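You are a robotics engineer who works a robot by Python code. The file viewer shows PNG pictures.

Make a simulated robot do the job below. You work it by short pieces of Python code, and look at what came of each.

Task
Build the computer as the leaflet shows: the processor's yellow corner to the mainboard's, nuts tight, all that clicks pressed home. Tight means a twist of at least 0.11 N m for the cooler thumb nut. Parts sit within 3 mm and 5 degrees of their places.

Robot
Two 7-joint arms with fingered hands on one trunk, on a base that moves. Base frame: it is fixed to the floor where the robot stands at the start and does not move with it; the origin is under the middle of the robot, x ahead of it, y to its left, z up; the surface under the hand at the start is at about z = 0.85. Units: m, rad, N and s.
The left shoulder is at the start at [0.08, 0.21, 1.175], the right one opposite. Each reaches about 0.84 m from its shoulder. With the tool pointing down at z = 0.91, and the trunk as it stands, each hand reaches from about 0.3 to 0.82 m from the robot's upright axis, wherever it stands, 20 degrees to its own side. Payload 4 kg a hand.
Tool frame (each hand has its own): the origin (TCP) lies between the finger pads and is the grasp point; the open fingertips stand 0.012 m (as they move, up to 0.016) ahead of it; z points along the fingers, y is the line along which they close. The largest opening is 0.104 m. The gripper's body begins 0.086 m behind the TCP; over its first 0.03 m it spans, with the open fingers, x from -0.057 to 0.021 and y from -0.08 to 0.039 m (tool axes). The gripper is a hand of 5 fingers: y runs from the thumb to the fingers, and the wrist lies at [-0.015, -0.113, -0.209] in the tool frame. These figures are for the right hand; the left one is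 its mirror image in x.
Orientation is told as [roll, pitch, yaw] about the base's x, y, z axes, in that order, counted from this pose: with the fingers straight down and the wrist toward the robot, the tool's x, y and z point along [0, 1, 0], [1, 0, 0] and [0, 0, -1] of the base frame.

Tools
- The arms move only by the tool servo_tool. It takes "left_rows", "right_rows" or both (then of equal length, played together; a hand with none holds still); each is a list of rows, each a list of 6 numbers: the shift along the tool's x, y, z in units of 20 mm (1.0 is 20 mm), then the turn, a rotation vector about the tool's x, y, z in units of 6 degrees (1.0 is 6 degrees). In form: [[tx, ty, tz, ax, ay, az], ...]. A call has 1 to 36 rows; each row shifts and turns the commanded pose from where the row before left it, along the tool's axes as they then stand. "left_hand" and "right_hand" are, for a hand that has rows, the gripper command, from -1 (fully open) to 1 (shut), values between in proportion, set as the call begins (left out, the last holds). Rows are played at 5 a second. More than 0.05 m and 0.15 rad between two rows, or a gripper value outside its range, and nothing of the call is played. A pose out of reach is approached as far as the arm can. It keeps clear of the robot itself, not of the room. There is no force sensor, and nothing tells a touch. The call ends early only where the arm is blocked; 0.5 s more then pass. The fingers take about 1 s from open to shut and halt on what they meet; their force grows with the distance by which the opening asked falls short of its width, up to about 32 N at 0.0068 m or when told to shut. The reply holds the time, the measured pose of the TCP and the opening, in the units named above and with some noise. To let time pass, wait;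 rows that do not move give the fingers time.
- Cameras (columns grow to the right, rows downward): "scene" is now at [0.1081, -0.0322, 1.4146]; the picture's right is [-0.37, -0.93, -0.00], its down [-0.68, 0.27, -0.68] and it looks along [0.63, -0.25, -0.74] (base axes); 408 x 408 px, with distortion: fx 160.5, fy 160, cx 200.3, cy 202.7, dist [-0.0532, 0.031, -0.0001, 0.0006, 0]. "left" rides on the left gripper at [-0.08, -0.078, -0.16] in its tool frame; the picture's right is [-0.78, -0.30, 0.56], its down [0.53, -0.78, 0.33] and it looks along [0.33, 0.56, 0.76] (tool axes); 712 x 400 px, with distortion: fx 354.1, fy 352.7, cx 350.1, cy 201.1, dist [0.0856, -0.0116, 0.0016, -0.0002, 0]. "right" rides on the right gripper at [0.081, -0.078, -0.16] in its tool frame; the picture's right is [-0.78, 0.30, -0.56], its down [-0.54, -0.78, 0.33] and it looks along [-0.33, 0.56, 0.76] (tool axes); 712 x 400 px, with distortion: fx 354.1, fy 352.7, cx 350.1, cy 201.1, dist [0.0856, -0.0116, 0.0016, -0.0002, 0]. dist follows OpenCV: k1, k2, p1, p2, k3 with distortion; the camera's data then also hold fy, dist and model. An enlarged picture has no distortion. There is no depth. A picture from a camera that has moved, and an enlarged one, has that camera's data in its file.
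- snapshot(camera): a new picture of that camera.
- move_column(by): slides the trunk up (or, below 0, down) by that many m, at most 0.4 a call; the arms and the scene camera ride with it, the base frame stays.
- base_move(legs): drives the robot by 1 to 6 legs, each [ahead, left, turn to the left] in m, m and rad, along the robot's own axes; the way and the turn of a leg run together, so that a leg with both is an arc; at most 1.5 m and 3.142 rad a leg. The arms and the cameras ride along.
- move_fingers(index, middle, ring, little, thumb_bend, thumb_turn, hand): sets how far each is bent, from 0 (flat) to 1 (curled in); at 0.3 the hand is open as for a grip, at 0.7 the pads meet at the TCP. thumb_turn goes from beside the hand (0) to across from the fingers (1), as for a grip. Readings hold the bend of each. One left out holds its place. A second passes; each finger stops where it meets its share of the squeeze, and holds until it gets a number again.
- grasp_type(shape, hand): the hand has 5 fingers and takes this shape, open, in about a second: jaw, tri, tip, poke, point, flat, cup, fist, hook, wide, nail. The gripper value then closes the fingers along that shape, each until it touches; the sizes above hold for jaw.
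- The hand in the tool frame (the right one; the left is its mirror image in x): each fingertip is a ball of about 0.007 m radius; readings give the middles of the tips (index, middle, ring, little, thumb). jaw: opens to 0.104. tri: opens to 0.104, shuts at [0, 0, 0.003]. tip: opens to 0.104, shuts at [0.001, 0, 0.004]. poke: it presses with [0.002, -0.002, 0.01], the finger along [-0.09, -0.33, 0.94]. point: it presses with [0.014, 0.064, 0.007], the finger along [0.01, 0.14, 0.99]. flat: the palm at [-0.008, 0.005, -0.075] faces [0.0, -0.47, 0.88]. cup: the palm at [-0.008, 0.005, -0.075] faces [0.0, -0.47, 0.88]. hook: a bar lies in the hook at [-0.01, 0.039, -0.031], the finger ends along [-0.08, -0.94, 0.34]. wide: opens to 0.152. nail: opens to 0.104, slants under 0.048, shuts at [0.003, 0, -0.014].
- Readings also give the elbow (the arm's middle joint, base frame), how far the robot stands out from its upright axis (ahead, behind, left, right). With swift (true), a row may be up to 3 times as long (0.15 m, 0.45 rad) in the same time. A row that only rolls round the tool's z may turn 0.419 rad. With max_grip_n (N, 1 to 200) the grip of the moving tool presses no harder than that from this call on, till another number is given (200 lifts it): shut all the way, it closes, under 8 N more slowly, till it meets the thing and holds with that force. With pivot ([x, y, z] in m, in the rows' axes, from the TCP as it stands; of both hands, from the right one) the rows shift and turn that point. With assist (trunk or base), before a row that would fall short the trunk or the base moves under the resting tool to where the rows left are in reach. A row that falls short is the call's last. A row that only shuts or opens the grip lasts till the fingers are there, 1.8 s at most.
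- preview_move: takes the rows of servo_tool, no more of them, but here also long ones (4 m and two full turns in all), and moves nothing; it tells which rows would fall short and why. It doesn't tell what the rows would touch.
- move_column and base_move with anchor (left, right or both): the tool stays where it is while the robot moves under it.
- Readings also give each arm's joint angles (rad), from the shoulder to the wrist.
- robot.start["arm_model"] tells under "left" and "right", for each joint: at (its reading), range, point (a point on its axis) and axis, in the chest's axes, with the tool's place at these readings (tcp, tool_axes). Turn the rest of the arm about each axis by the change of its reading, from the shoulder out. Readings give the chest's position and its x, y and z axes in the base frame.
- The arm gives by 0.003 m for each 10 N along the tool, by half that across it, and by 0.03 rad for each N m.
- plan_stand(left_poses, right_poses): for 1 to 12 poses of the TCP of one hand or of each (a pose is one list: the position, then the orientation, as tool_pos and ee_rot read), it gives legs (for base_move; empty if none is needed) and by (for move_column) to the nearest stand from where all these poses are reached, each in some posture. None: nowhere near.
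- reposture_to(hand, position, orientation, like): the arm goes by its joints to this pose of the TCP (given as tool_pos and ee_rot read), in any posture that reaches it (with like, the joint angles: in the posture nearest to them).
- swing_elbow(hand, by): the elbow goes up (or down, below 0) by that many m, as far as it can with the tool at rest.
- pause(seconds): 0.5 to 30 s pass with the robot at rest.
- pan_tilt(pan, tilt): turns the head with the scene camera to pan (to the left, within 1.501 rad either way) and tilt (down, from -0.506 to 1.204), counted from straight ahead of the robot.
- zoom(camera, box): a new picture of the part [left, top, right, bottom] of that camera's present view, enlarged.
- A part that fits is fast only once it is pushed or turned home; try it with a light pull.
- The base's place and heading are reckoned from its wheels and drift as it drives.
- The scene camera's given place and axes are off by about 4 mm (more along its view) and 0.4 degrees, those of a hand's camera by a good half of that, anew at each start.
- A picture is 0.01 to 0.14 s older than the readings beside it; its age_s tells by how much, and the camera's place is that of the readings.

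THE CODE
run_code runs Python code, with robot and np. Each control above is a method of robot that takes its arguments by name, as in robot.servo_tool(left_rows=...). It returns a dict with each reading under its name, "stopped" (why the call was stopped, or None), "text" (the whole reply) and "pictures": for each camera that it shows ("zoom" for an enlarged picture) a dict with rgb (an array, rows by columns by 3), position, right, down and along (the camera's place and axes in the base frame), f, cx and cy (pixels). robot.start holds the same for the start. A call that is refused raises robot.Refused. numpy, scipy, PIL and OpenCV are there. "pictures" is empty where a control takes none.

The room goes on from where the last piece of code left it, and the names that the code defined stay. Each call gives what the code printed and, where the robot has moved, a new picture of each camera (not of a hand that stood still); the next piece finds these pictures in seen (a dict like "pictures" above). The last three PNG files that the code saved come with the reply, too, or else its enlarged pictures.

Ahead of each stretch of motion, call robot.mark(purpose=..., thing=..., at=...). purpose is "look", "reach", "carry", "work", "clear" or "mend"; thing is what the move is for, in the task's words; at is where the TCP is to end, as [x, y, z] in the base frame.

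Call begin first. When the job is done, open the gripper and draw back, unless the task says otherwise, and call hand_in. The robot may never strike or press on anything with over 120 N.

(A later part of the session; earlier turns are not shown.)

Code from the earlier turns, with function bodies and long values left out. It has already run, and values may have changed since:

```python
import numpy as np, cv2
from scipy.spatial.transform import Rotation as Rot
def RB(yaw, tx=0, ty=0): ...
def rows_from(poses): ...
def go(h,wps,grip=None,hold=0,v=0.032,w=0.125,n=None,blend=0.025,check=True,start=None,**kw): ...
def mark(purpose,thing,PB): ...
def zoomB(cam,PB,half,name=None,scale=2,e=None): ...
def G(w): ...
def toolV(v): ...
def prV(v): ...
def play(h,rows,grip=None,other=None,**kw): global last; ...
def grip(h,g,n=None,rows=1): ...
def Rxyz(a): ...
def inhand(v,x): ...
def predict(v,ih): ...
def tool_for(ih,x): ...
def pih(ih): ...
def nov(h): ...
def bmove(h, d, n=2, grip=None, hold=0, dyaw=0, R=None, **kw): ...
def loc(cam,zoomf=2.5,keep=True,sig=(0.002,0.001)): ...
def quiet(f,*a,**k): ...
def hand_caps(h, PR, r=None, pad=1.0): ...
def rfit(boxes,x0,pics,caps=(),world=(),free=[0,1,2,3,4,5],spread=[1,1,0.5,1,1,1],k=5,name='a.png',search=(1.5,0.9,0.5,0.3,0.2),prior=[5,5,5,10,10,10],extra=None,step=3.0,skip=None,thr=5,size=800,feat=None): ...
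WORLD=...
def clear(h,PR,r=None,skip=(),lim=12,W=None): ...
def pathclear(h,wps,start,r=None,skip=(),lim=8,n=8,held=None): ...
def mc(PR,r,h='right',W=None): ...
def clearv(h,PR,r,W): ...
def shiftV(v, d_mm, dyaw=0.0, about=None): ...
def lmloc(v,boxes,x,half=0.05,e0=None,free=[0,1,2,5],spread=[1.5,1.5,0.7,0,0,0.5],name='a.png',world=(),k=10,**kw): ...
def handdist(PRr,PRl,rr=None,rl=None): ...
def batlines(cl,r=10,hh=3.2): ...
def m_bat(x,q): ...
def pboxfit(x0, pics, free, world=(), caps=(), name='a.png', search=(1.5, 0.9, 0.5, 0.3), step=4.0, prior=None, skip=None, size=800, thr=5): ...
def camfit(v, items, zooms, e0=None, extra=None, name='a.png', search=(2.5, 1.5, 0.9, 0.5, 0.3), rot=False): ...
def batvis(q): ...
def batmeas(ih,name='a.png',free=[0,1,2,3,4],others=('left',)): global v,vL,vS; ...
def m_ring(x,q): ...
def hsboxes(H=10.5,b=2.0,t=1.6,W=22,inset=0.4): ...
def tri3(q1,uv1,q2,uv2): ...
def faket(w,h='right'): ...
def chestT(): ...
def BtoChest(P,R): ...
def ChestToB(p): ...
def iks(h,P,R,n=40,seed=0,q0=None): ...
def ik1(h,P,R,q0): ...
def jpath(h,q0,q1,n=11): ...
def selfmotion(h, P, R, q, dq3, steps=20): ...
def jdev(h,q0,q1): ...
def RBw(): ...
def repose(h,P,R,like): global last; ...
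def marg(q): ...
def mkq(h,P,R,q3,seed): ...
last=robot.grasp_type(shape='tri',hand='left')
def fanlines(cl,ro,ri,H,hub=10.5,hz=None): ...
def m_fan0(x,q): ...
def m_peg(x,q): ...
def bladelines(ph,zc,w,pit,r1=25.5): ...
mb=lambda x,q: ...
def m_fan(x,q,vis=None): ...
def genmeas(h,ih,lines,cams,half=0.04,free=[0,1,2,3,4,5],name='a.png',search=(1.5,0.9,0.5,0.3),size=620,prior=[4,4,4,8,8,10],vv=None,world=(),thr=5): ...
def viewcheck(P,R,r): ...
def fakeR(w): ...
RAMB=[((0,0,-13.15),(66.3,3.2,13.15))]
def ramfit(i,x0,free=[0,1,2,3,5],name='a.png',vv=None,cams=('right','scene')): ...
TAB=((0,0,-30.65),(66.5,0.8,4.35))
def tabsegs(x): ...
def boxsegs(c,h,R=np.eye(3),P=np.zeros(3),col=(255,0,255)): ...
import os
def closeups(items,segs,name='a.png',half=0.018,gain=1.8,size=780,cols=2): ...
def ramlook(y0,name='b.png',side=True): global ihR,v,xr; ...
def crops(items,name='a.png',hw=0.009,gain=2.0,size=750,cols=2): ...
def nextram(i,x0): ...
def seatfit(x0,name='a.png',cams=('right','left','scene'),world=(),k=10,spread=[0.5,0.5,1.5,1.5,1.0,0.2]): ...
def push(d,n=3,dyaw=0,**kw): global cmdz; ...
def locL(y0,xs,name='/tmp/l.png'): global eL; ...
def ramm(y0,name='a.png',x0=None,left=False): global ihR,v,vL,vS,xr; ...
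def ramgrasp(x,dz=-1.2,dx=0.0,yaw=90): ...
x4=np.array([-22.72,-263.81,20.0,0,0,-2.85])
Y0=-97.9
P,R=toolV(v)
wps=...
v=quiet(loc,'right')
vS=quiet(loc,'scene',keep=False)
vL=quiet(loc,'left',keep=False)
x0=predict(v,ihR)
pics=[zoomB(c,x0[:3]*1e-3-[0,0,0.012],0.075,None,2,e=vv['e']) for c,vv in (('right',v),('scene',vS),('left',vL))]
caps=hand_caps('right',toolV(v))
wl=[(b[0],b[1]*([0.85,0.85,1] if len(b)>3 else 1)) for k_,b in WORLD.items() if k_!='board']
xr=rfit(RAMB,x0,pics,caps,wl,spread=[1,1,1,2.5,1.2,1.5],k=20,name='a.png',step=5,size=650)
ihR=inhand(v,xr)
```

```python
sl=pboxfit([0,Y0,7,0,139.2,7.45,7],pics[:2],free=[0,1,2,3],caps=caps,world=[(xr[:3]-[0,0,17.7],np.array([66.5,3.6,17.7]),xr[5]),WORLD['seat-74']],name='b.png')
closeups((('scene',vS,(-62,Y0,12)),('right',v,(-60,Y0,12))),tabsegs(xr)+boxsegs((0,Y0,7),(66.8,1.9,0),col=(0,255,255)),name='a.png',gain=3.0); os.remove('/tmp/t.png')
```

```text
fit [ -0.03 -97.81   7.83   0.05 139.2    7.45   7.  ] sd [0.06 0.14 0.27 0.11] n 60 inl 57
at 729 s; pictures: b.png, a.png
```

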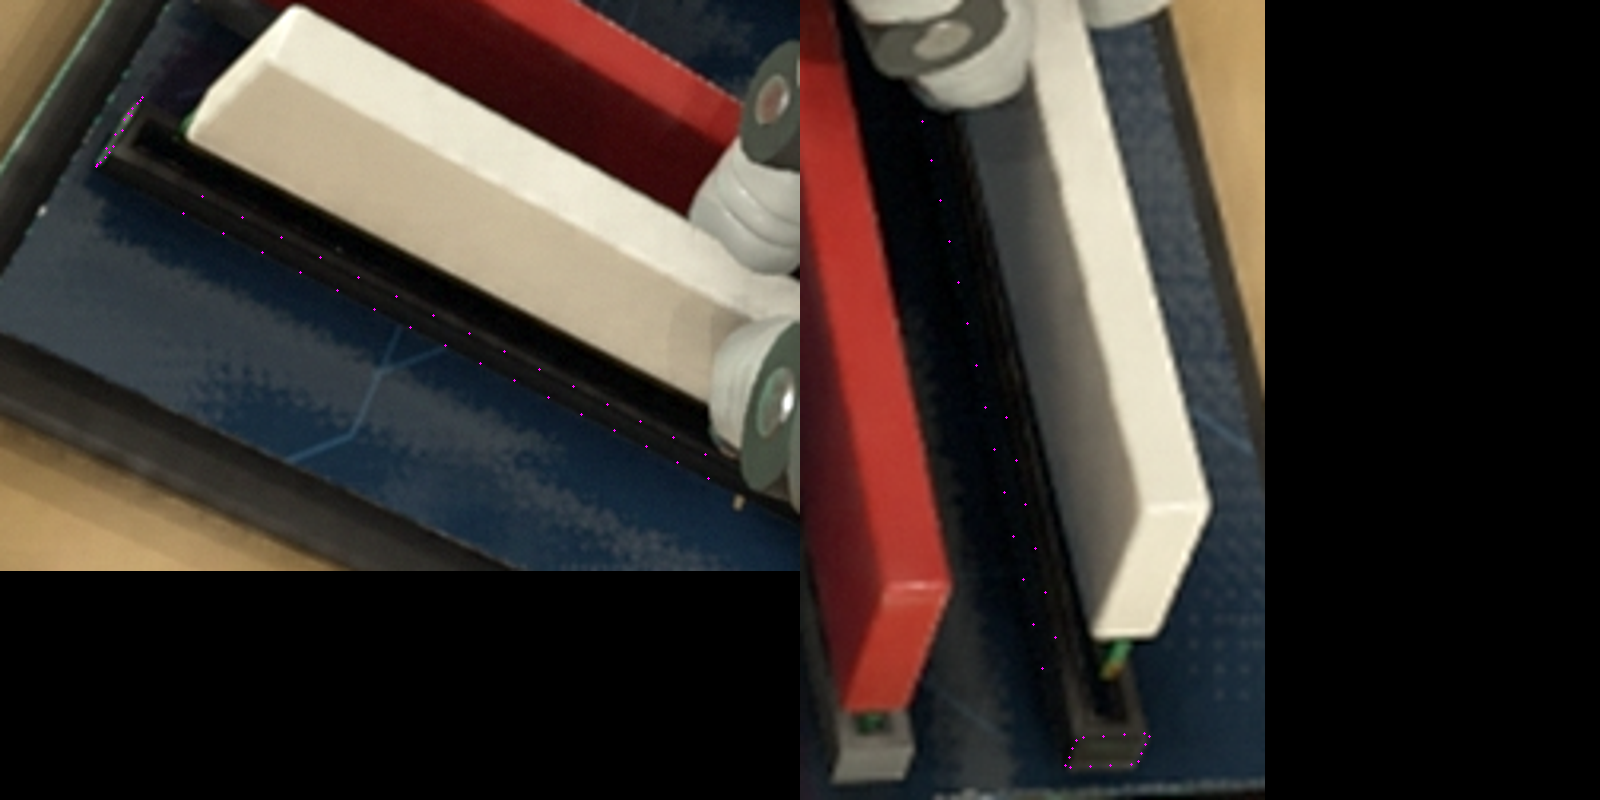

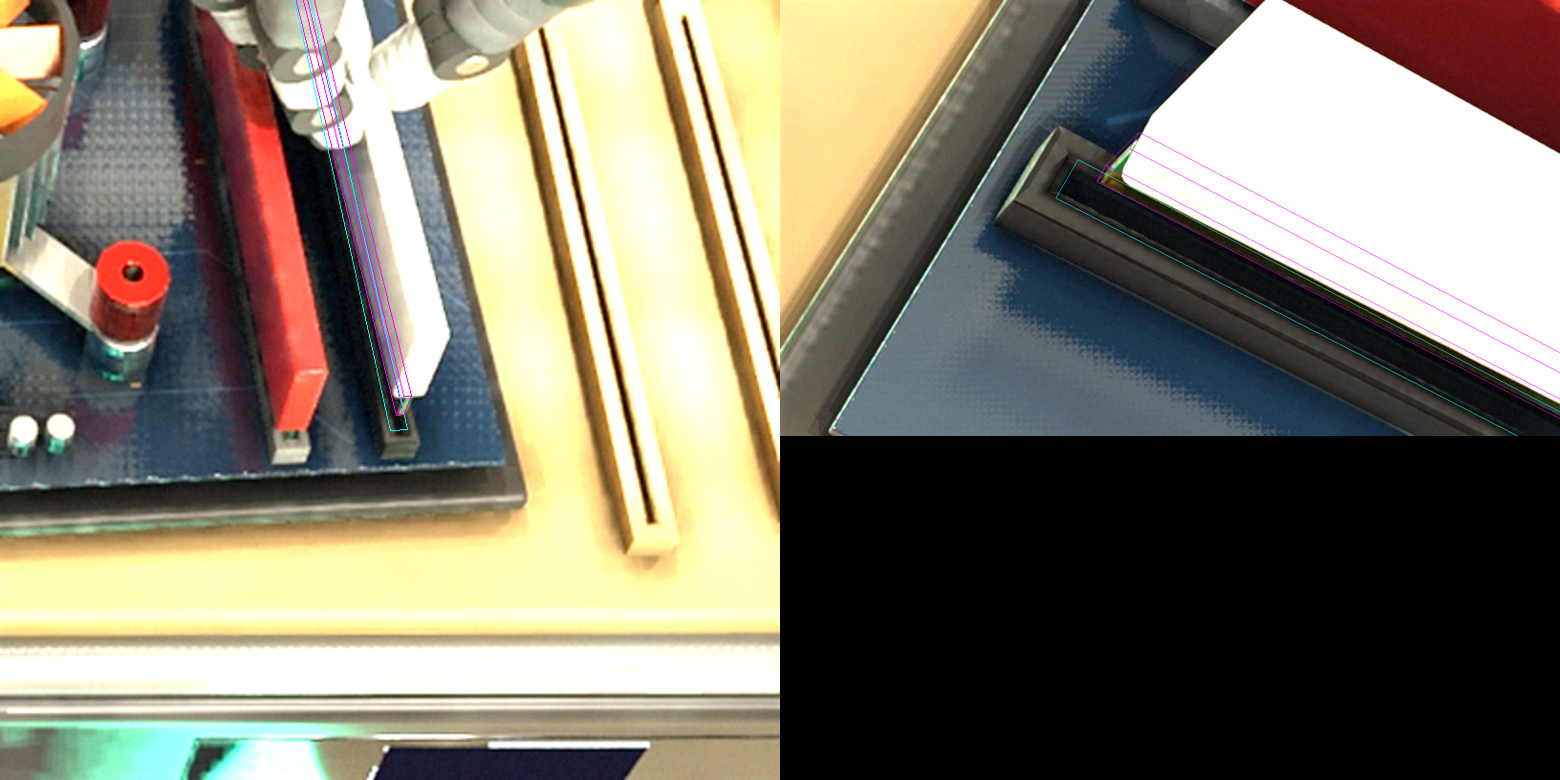

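```python
w1=tool_for(ihR,[-0.1,-98.05,44.6,0,0.1,-0.15]); w2=tool_for(ihR,[-0.1,-98.05,39.6,0,0.1,-0.15])
mark('work','white memory stick',w2[0])
rows=rows_from([toolV(v),w1,(0.7*w1[0]+0.3*w2[0],w2[1]),w2]); cmdz=w2[0][2]*1e3
play('right',[list(map(float,r)) for r in rows])
ramm(Y0)
closeups((('scene',vS,(-62,Y0,12)),('right',v,(-60,Y0,12))),tabsegs(xr)+boxsegs((0,Y0,7),(66.8,1.9,0),col=(0,255,255)),name='b.png',gain=3.0); os.remove('/tmp/t.png')
```

```text
t 730.4 stopped None right w 0.0019 q [0.925, 0.96, -1.302, 1.562, 1.555, -1.435, -1.087] elbowB [-0.261 -0.357  0.172]
right B mm [ -6.63 -96.09  42.88] rpy [-0.96 -3.29 87.94]
right by pads: B mm [ -3.18 -97.03  42.45] rpy [-0.99 -3.38 87.91]
fit [ -3.42 -97.56  42.59   0.7    0.05   3.29] sd [0.04 0.06 0.05 0.16 0.08 0.09] inl 125 of 140
in hand mm [ 0.21 -0.52 -0.17] rot [ -2.56   1.35 -84.63]
ends 42.64 42.53 cmd z 39.74 defl 2.71 n 7 10 29
at 730 s; pictures: scene, right, a.png, b.png
```

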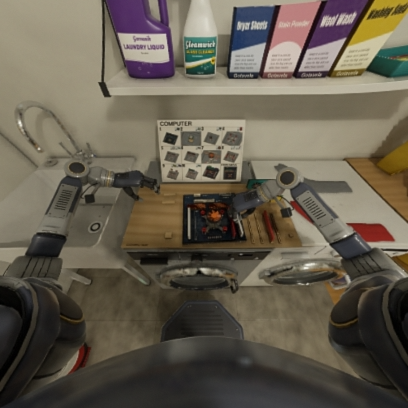

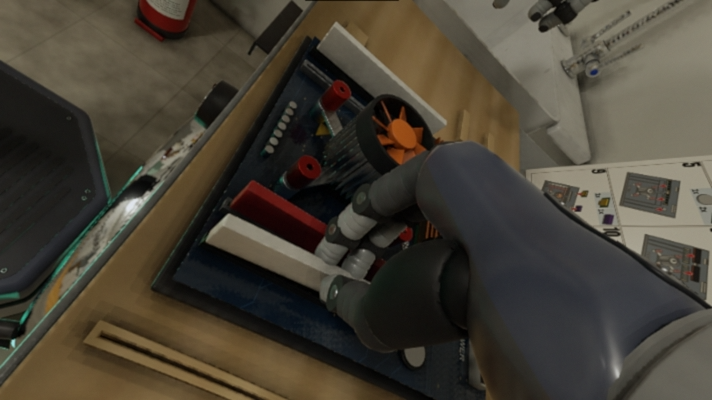

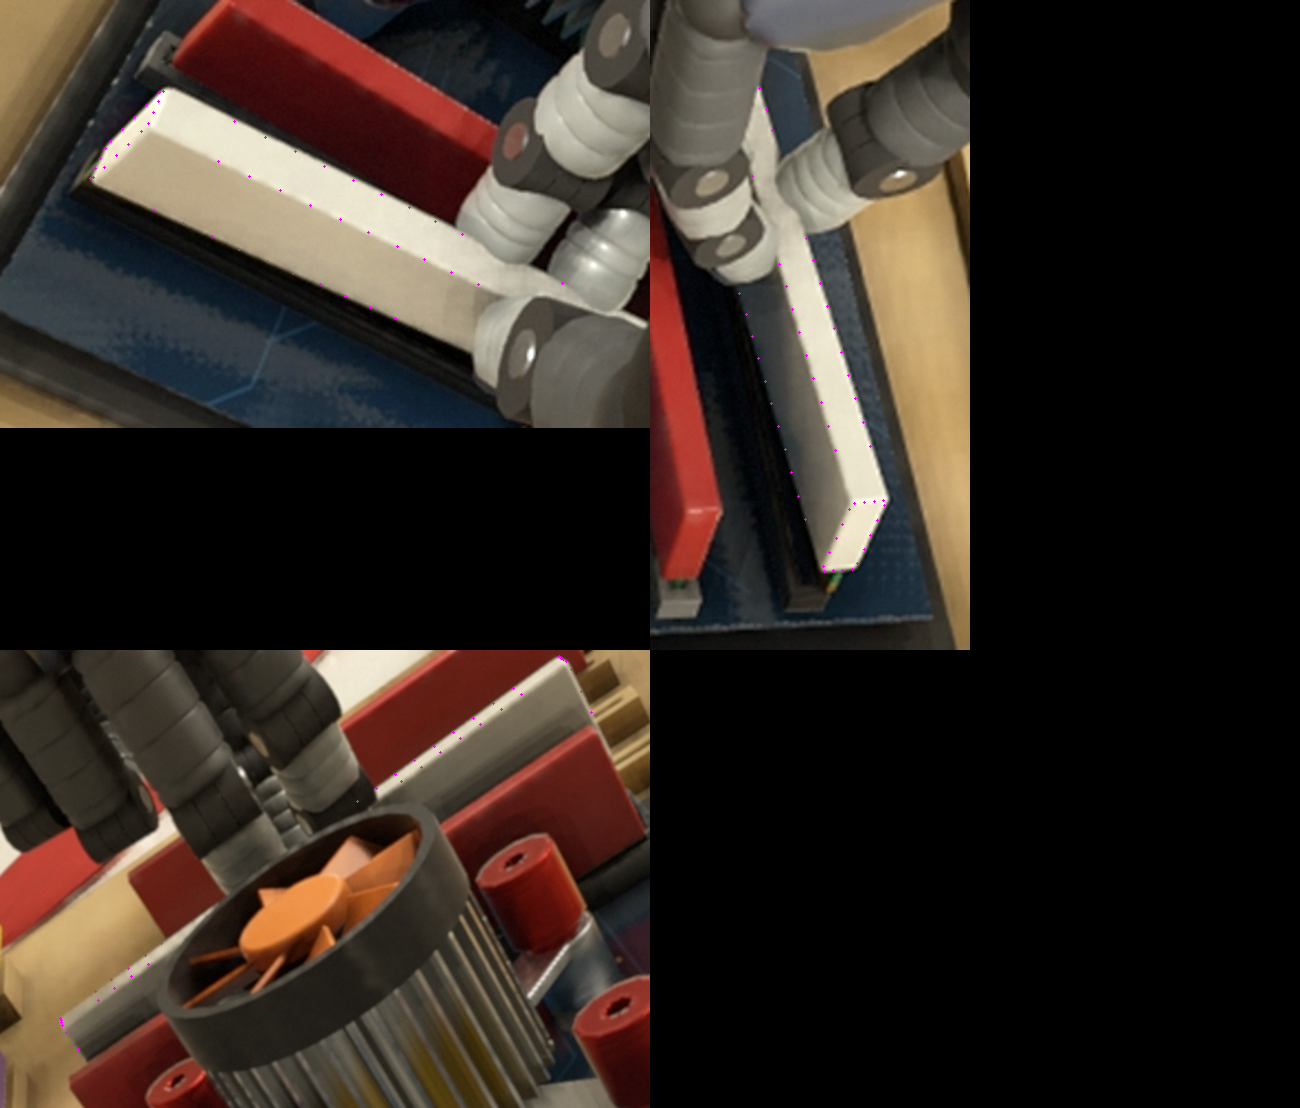

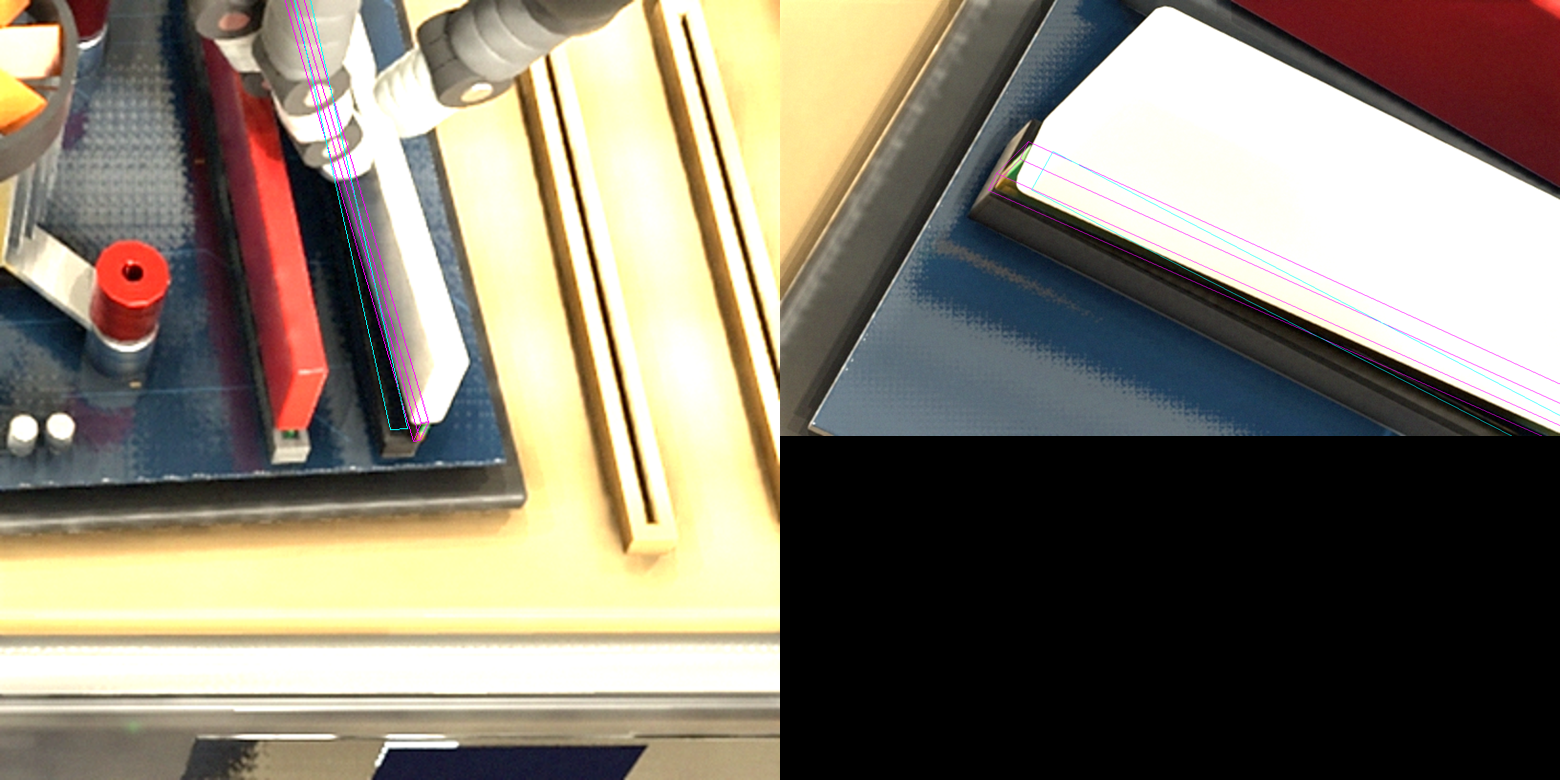

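```python
print(last['right_fingertips'])
w1=tool_for(ihR,[-0.2,-97.95,44.2,0,0.0,-0.15])
P,R=toolV(v); dfl=P[2]*1e3-cmdz; up=np.array([0,0,dfl*1e-3])
mark('mend','white memory stick',w1[0])
rows=rows_from([(P,R),(P+up+[0,0,0.001],R),(w1[0]+up,w1[1]),(w1[0]+up,w1[1])]); cmdz=w1[0][2]*1e3
play('right',[list(map(float,r)) for r in rows],1,max_grip_n=18)
print(last['right_fingertips'])
v=quiet(loc,'right'); vS=quiet(loc,'scene',keep=False); vL=quiet(loc,'left',keep=False); prV(v)
def wide(x0,name='a.png',spread=[1,1,1,2.5,1.2,1.5],k=16):
    global xr,ihR,pics,caps
    cams=[('right',v),('scene',vS)]+([('left',vL)] if vL.get('n',0)>=8 else [])
    pics=[zoomB(c,x0[:3]*1e-3-[0,0,0.012],0.075,None,2,e=vv['e']) for c,vv in cams]
    caps=hand_caps('right',toolV(v)); wl=[(b[0],b[1]*([0.85,0.85,1] if len(b)>3 else 1)) for k_,b in WORLD.items() if k_!='board']
    xr=rfit(RAMB,x0,pics,caps,wl,spread=spread,k=k,name=name,step=5,size=650); ihR=inhand(v,xr); pih(ihR); print('n',v['n'],vS['n'],vL['n'])
wide(predict(v,ihR))
```

```text
[[0.0081, 0.0071, 0.0025], [-0.0088, 0.0077, 0.0042], [-0.0255, -0.0045, -0.0647], [-0.0368, -0.0057, -0.0706], [-0.0004, -0.0076, 0.0023]]
t 731.4 stopped None right w 0.0015 q [0.934, 0.976, -1.316, 1.59, 1.532, -1.4, -1.018] elbowB [-0.259 -0.36   0.175]
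right B mm [ -2.59 -95.62  46.08] rpy [-1.42 -2.44 84.62]
[[0.0075, 0.0074, 0.0042], [-0.0074, 0.0055, 0.0023], [-0.0255, -0.0045, -0.0647], [-0.0368, -0.0057, -0.0706], [0.0021, -0.0089, 0.0026]]
right by pads: B mm [  0.61 -97.12  45.55] rpy [-1.4  -2.45 84.59]
fit [ -1.64 -97.92  45.86   2.96  -3.41  -2.06] sd [0.07 0.14 0.11 0.33 0.15 0.16] inl 50 of 156
in hand mm [ 2.15 -1.   -0.41] rot [  0.6   -1.86 -86.51]
n 8 28 9
at 731 s; pictures: scene, right, a.png
```

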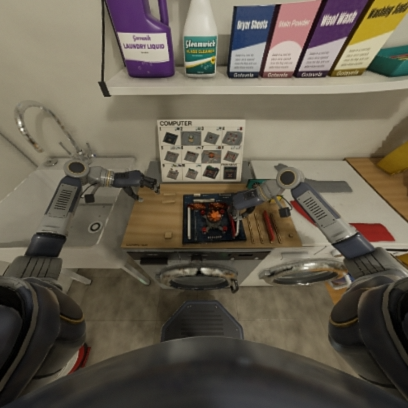

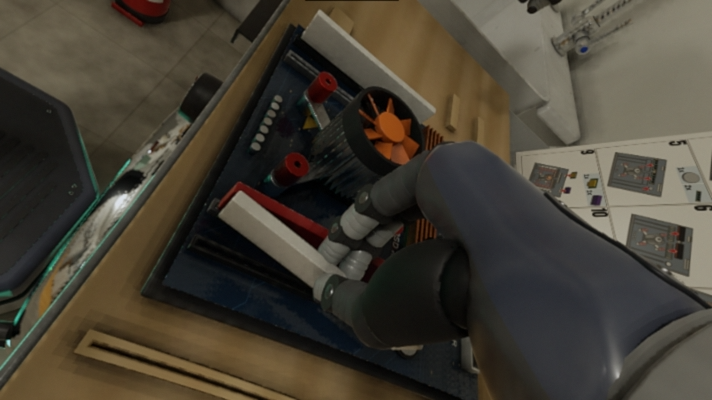

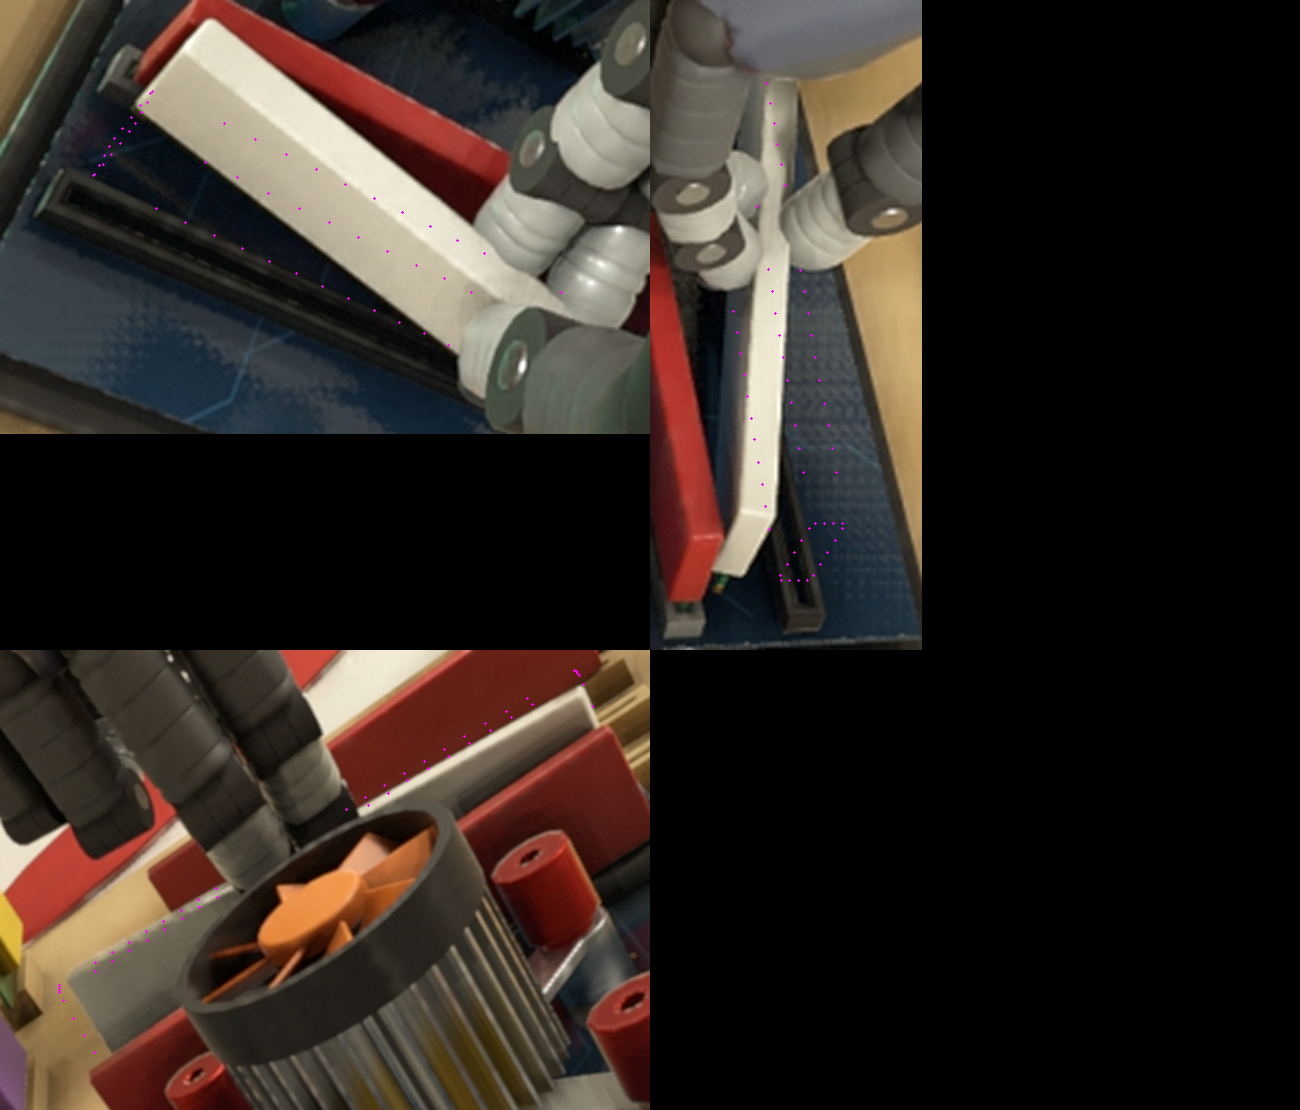

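```python
wide(np.array([0,-97.5,45.5,0,0,-13.]),spread=[1.5,1,1,3,1.5,1.5],k=24)
crops((('right',v,(0,-97.5,43)),('scene',vS,(0,-97.5,43))),hw=0.022,gain=1.3,name='b.png')
```

```text
fit [ -1.72 -98.    45.16   2.82  -1.8  -13.95] sd [0.06 0.07 0.05 0.22 0.07 0.09] inl 119 of 141
in hand mm [ 2.24 -1.12  0.29] rot [  0.19  -0.78 -98.46]
n 8 28 9
at 731 s; pictures: a.png, b.png
```

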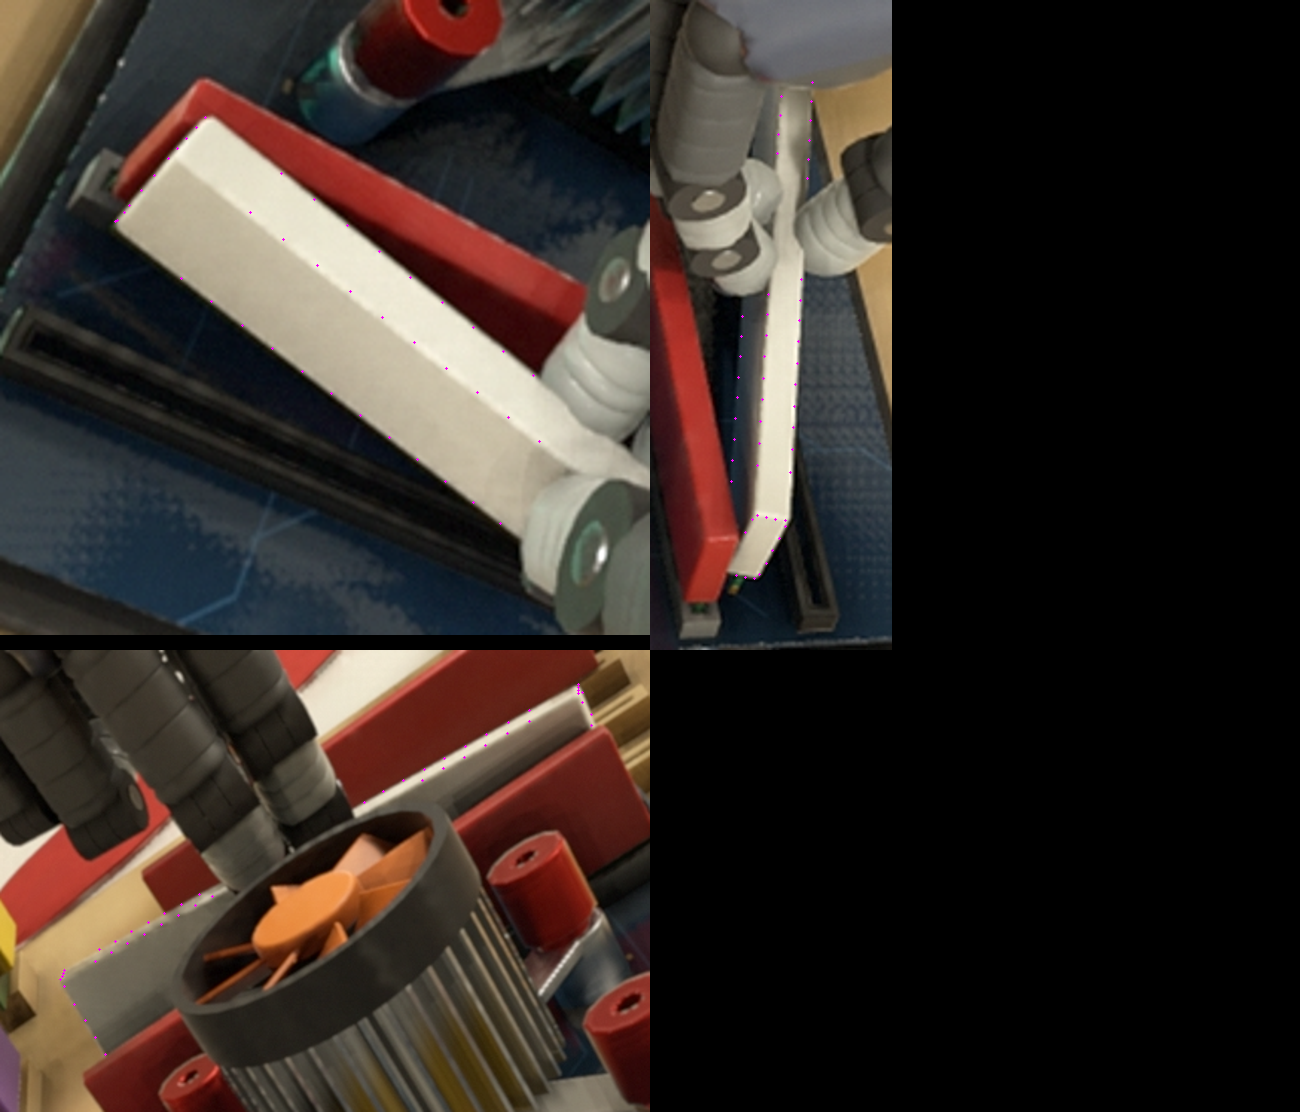

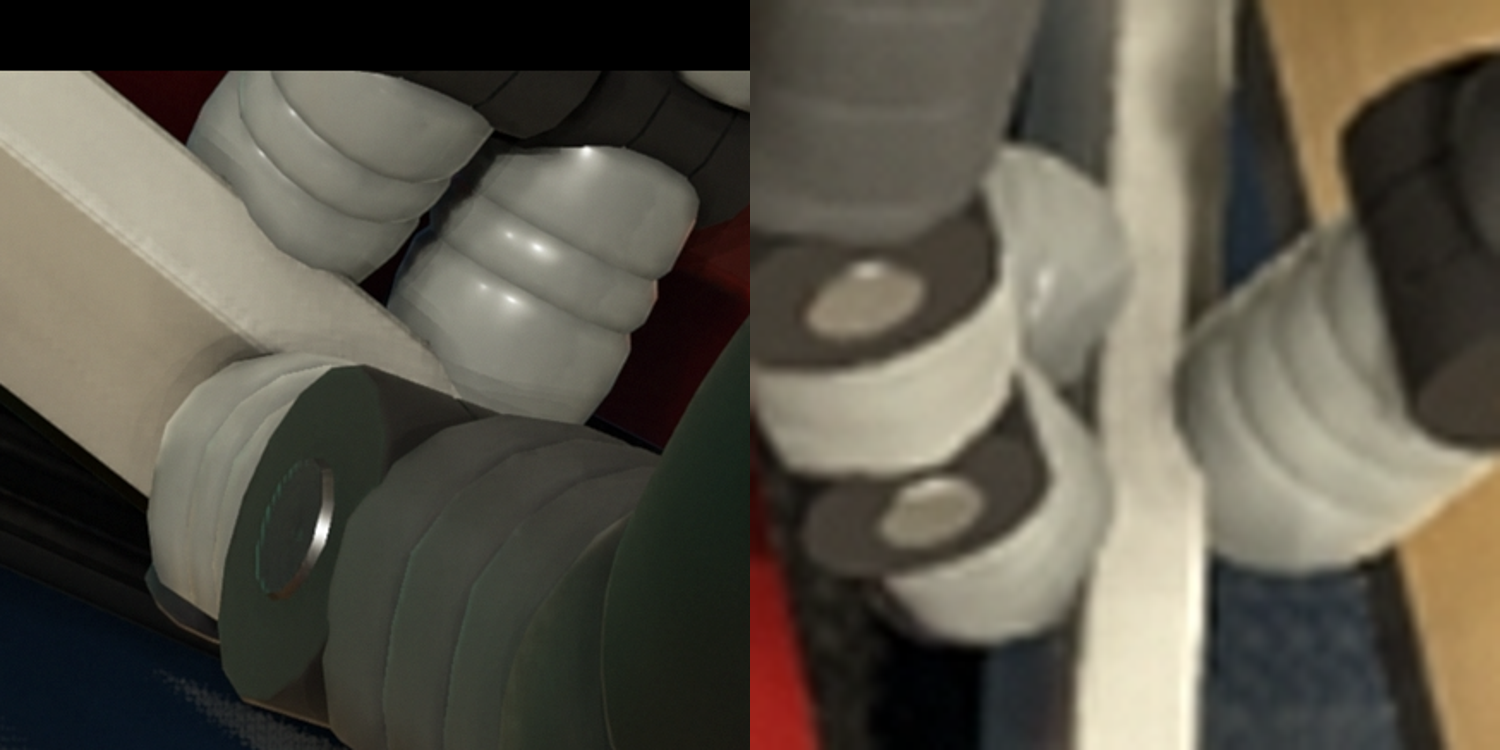

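```python
w1=tool_for(ihR,[-0.2,-97.95,45.6,0.5,0.0,-0.15]); print(w1[0]*1e3,Rot.from_matrix(RB(0).T@w1[1]).as_euler('xyz',degrees=True))
print(clear('right',w1),clear('right',tool_for(ihR,[0,-97.95,34,0.5,0,0])))
mark('mend','white memory stick',w1[0]); cmdz=w1[0][2]*1e3
go('right',[w1],start=toolV(v),n=4)
print(last['right_fingertips'])
v=quiet(loc,'right'); vS=quiet(loc,'scene',keep=False); vL=quiet(loc,'left',keep=False); prV(v)
wide(predict(v,ihR),k=24,spread=[1,1,1,2.5,1.2,2])
```

```text
[  1.8589 -96.5219  45.8689] [ -0.4188   0.7269 -98.3121]
['seat-74:idx_tip 7.1'] ['seat-74:idx_tip -0.2']
t 732.7 stopped None right w 0.0025 q [0.801, 1.052, -1.288, 1.44, 1.63, -1.538, -1.208] elbowB [-0.225 -0.354  0.195]
right B mm [ -0.83 -96.18  47.23] rpy [ 0.99 -0.24 98.28]
[[0.0102, 0.0067, 0.0029], [-0.0072, 0.0067, 0.0029], [-0.0255, -0.0045, -0.0647], [-0.0368, -0.0057, -0.0706], [0.0021, -0.0089, 0.0026]]
right by pads: B mm [  2.26 -97.46  46.03] rpy [ 0.97 -0.32 98.01]
fit [  0.49 -98.94  45.93   0.53   2.37   6.22] sd [0.06 0.09 0.06 0.22 0.08 0.11] inl 109 of 145
in hand mm [ 1.96 -1.22  0.12] rot [  0.24   1.39 -91.8 ]
n 9 26 10
at 733 s; pictures: scene, right, a.png
```

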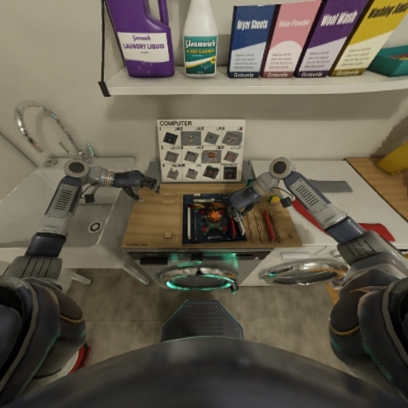

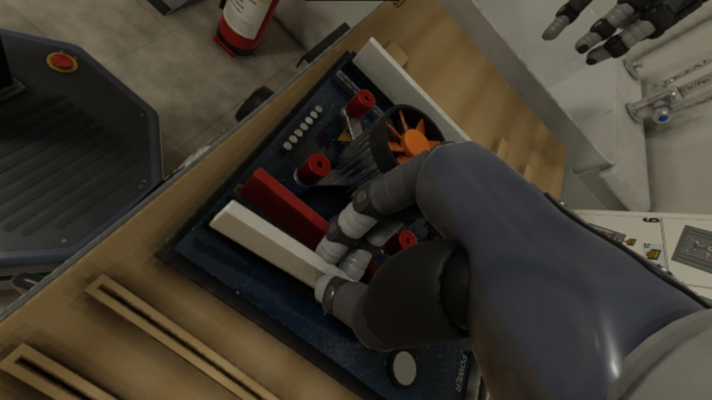

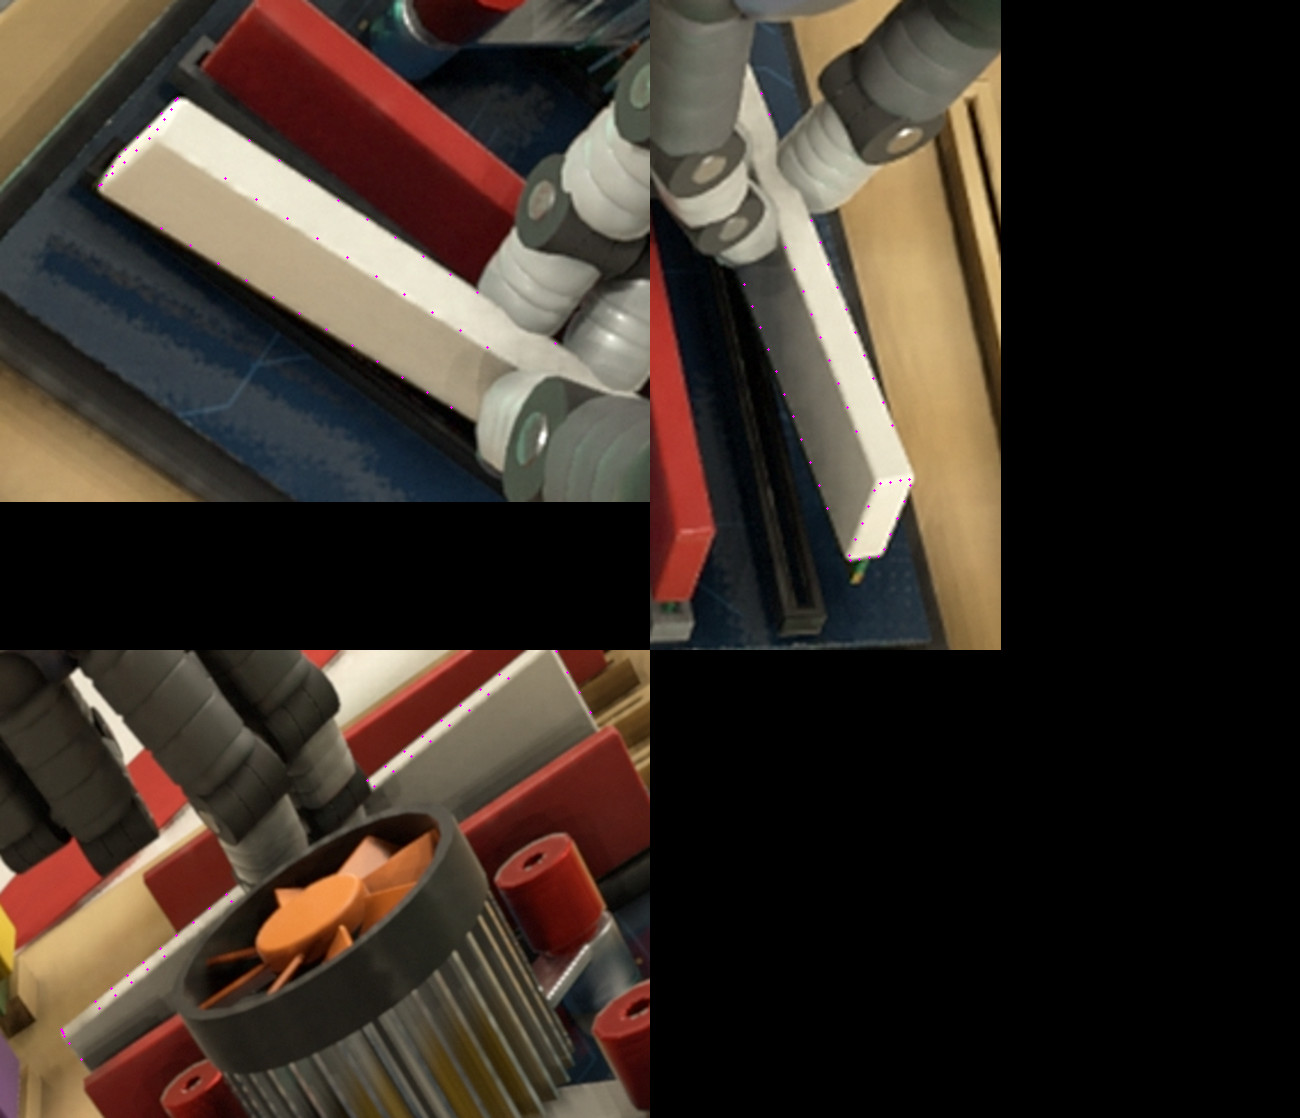

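```python
w1=tool_for(ihR,[0,-97.95,45.0,0.3,0.0,-0.15])
mark('mend','white memory stick',w1[0]); cmdz=w1[0][2]*1e3
go('right',[w1],start=toolV(v),n=2,hold=2)
print(last['right_fingertips'])
v=quiet(loc,'right'); vS=quiet(loc,'scene',keep=False); vL=quiet(loc,'left',keep=False); prV(v)
wide(predict(v,ihR),k=24,spread=[1,1,1,2.5,1.2,2])
```

```text
t 733.7 stopped None right w 0.0031 q [0.866, 1.025, -1.314, 1.531, 1.567, -1.457, -1.11] elbowB [-0.24  -0.362  0.188]
right B mm [ -0.74 -95.24  45.36] rpy [-1.24 -0.   92.01]
[[0.0072, 0.0081, 0.0038], [-0.0087, 0.0072, 0.0028], [-0.0255, -0.0045, -0.0647], [-0.0368, -0.0057, -0.0706], [0.0013, -0.0084, 0.003]]
right by pads: B mm [  1.49 -97.08  45.02] rpy [-1.27  0.08 91.95]
fit [  0.78 -97.7   44.87  -1.48  -1.47  -4.47] sd [0.04 0.07 0.06 0.22 0.07 0.09] inl 130 of 148
in hand mm [ 0.74 -0.6   0.14] rot [ -1.55  -0.19 -96.42]
n 6 29 9
at 734 s; pictures: scene, right, a.png
```

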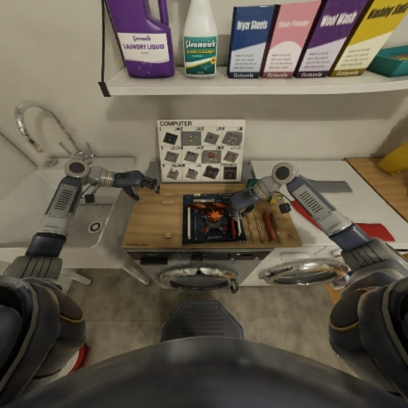

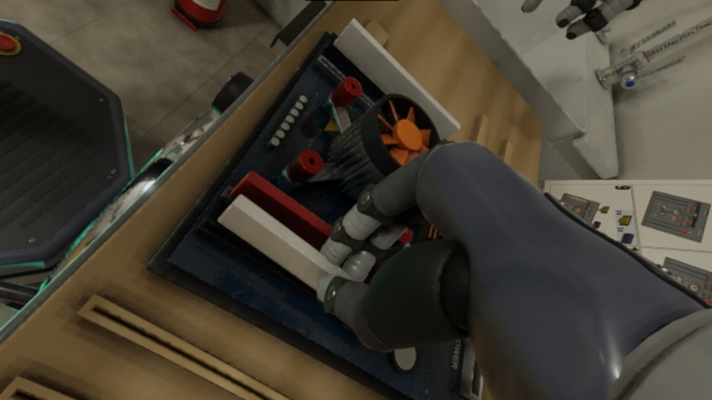

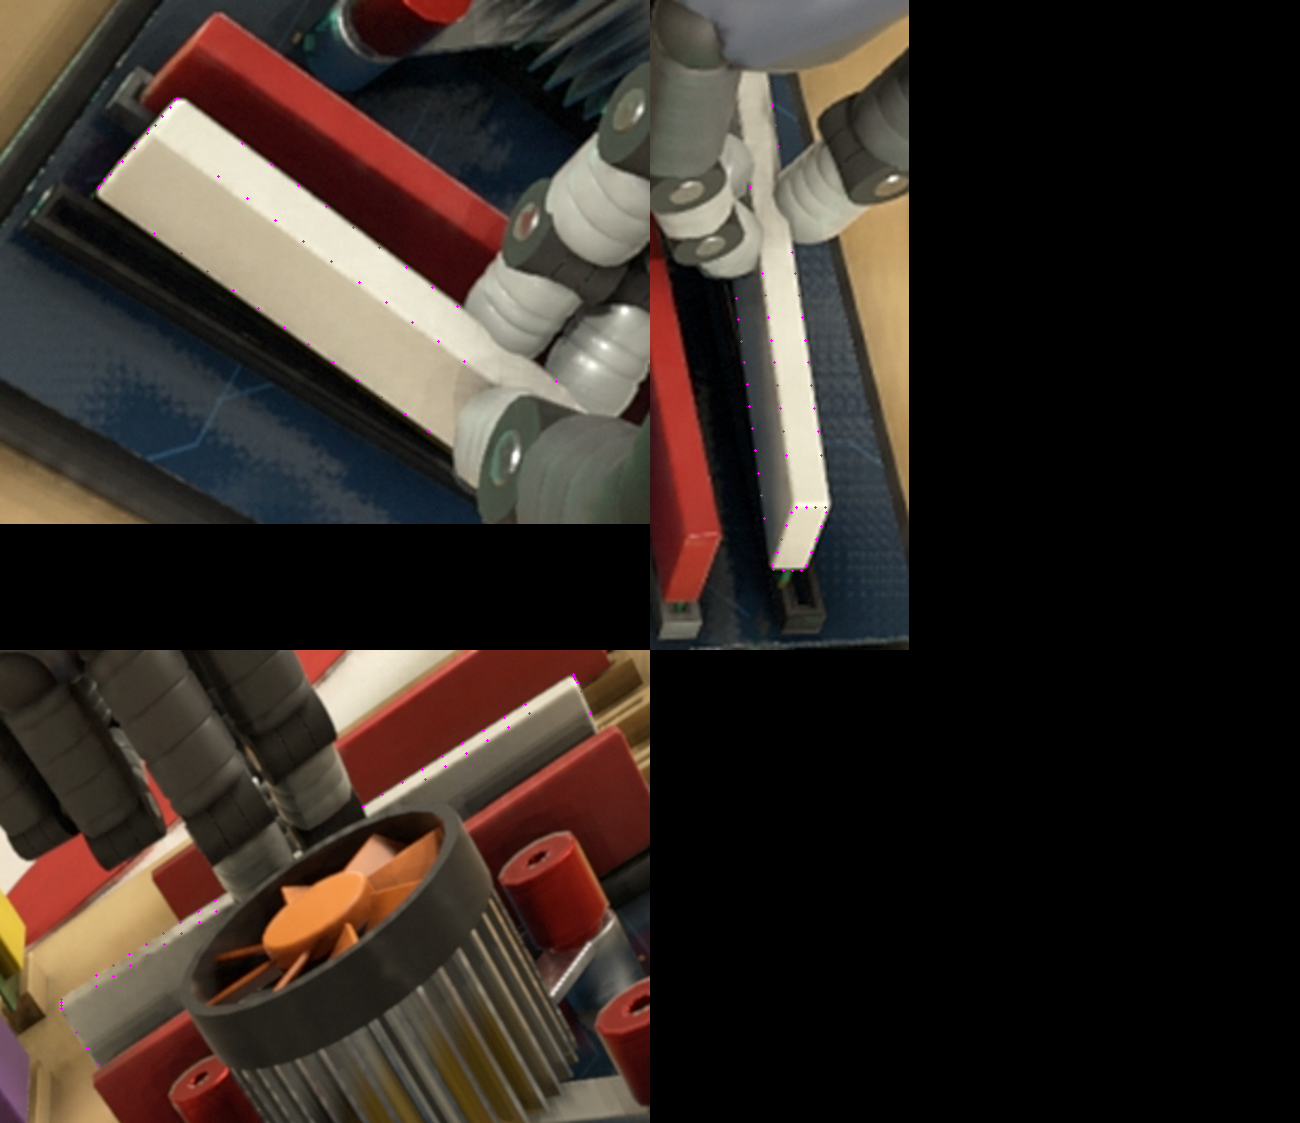

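```python
for i in range(4):
    last=robot.pause(seconds=0.7)
    print(last['t'],last['right_bend'],last['right_fingertips'][0],last['right_fingertips'][1],last['right_fingertips'][4])
    x0=xr.copy()
    pics=[zoomB(c,x0[:3]*1e-3-[0,0,0.012],0.075,None,2,e=vv['e']) for c,vv in (('right',v),('scene',vS))]
    xr=rfit(RAMB,x0,pics,caps,[],spread=[0.7,0.7,0.7,2,1.2,2.5],k=16,name='a.png',step=5,size=650)
```

```text
734.4 [0.7, 0.7, 1.0, 1.0, 0.69, 1.0] [0.0072, 0.0081, 0.0038] [-0.0087, 0.0072, 0.0028] [0.0013, -0.0084, 0.003]
fit [  0.49 -97.77  44.75  -1.15  -1.94  -4.36] sd [0.07 0.06 0.13 0.14 0.19 0.09] inl 90 of 103
735.1 [0.7, 0.7, 1.0, 1.0, 0.69, 1.0] [0.0072, 0.0081, 0.0038] [-0.0087, 0.0072, 0.0028] [0.0007, -0.0089, 0.0029]
fit [  1.05 -97.38  45.84  -1.2   -1.62  -3.26] sd [0.06 0.06 0.12 0.15 0.17 0.08] inl 99 of 106
735.8 [0.7, 0.7, 1.0, 1.0, 0.69, 1.0] [0.0084, 0.0078, 0.0036] [-0.0087, 0.0072, 0.0028] [0.0007, -0.0089, 0.0029]
fit [  1.13 -97.48  45.74  -1.17  -1.6   -3.21] sd [0.06 0.06 0.12 0.14 0.15 0.08] inl 97 of 104
736.5 [0.7, 0.7, 1.0, 1.0, 0.69, 1.0] [0.0084, 0.0087, 0.0029] [-0.0087, 0.0072, 0.0028] [0.0007, -0.0089, 0.0029]
fit [  1.22 -97.46  45.85  -1.6   -1.13   0.04] sd [0.06 0.06 0.12 0.14 0.16 0.08] inl 95 of 106
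at 736 s; pictures: scene, a.png
```

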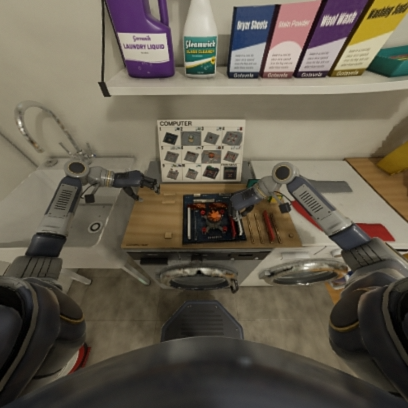

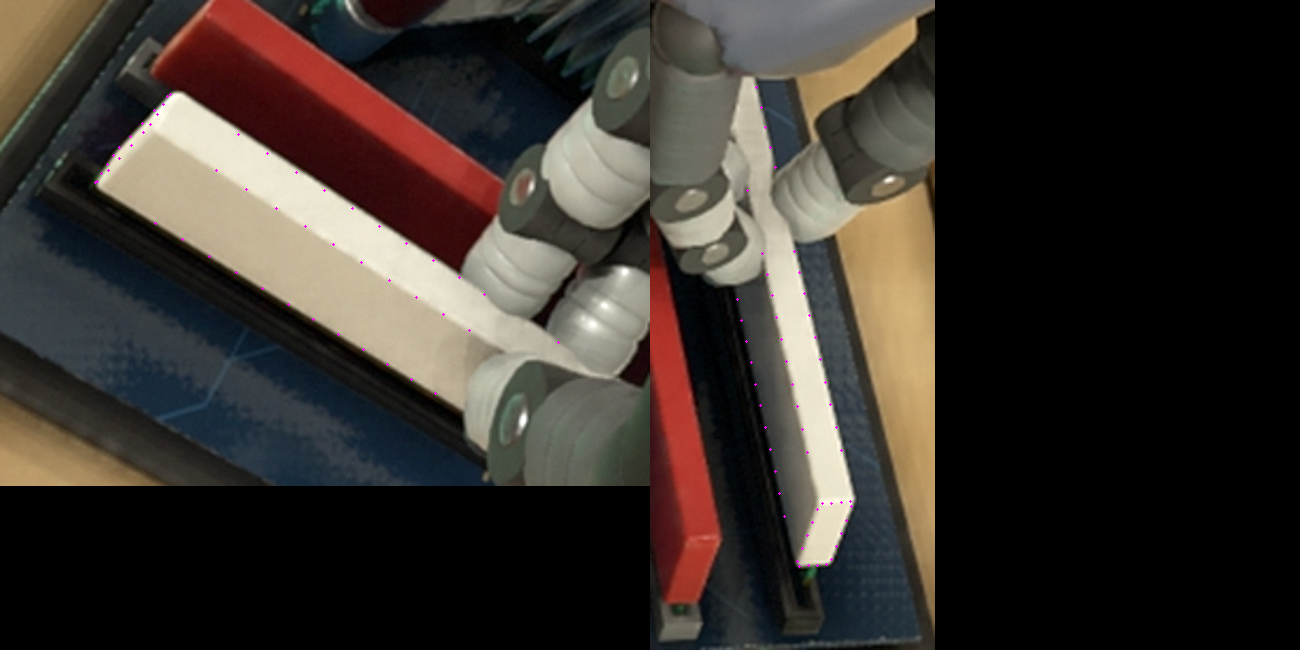

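```python
ihR=inhand(v,xr)
w1=tool_for(ihR,[0.6,-97.05,41.0,-1.5,-1.9,-0.1])
mark('work','white memory stick',w1[0]); cmdz=w1[0][2]*1e3
rows=rows_from([toolV(v),w1]); play('right',[list(map(float,r)) for r in rows])
print(last['right_fingertips'])
v=quiet(loc,'right'); vS=quiet(loc,'scene',keep=False); vL=quiet(loc,'left',keep=False); prV(v)
wide(predict(v,ihR),k=24,spread=[1,1,1,2.5,1.2,2]); print('defl',toolV(v)[0][2]*1e3-cmdz)
closeups((('scene',vS,(-62,Y0,12)),('right',v,(-60,Y0,12))),tabsegs(xr)+boxsegs((0,Y0,7),(66.8,1.9,0),col=(0,255,255)),name='b.png',gain=3.0); os.remove('/tmp/t.png')
```

```text
t 737.1 stopped None right w 0.0034 q [0.887, 1.004, -1.321, 1.548, 1.55, -1.438, -1.115] elbowB [-0.244 -0.359  0.18 ]
right B mm [ -1.46 -94.47  42.07] rpy [-2.18 -0.3  91.47]
[[0.0084, 0.0087, 0.0029], [-0.0087, 0.0072, 0.0028], [-0.0255, -0.0045, -0.0647], [-0.0368, -0.0057, -0.0706], [-0.0011, -0.0085, 0.0033]]
right by pads: B mm [  0.88 -96.41  41.13] rpy [-2.27 -0.35 91.43]
fit [  0.66 -97.09  41.    -1.28  -1.81  -0.42] sd [0.05 0.06 0.06 0.22 0.08 0.1 ] inl 129 of 142
in hand mm [ 0.24 -0.68  0.12] rot [ -1.7    0.44 -91.83]
n 7 28 10
defl 0.9540383658945473
at 737 s; pictures: scene, right, a.png, b.png
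```

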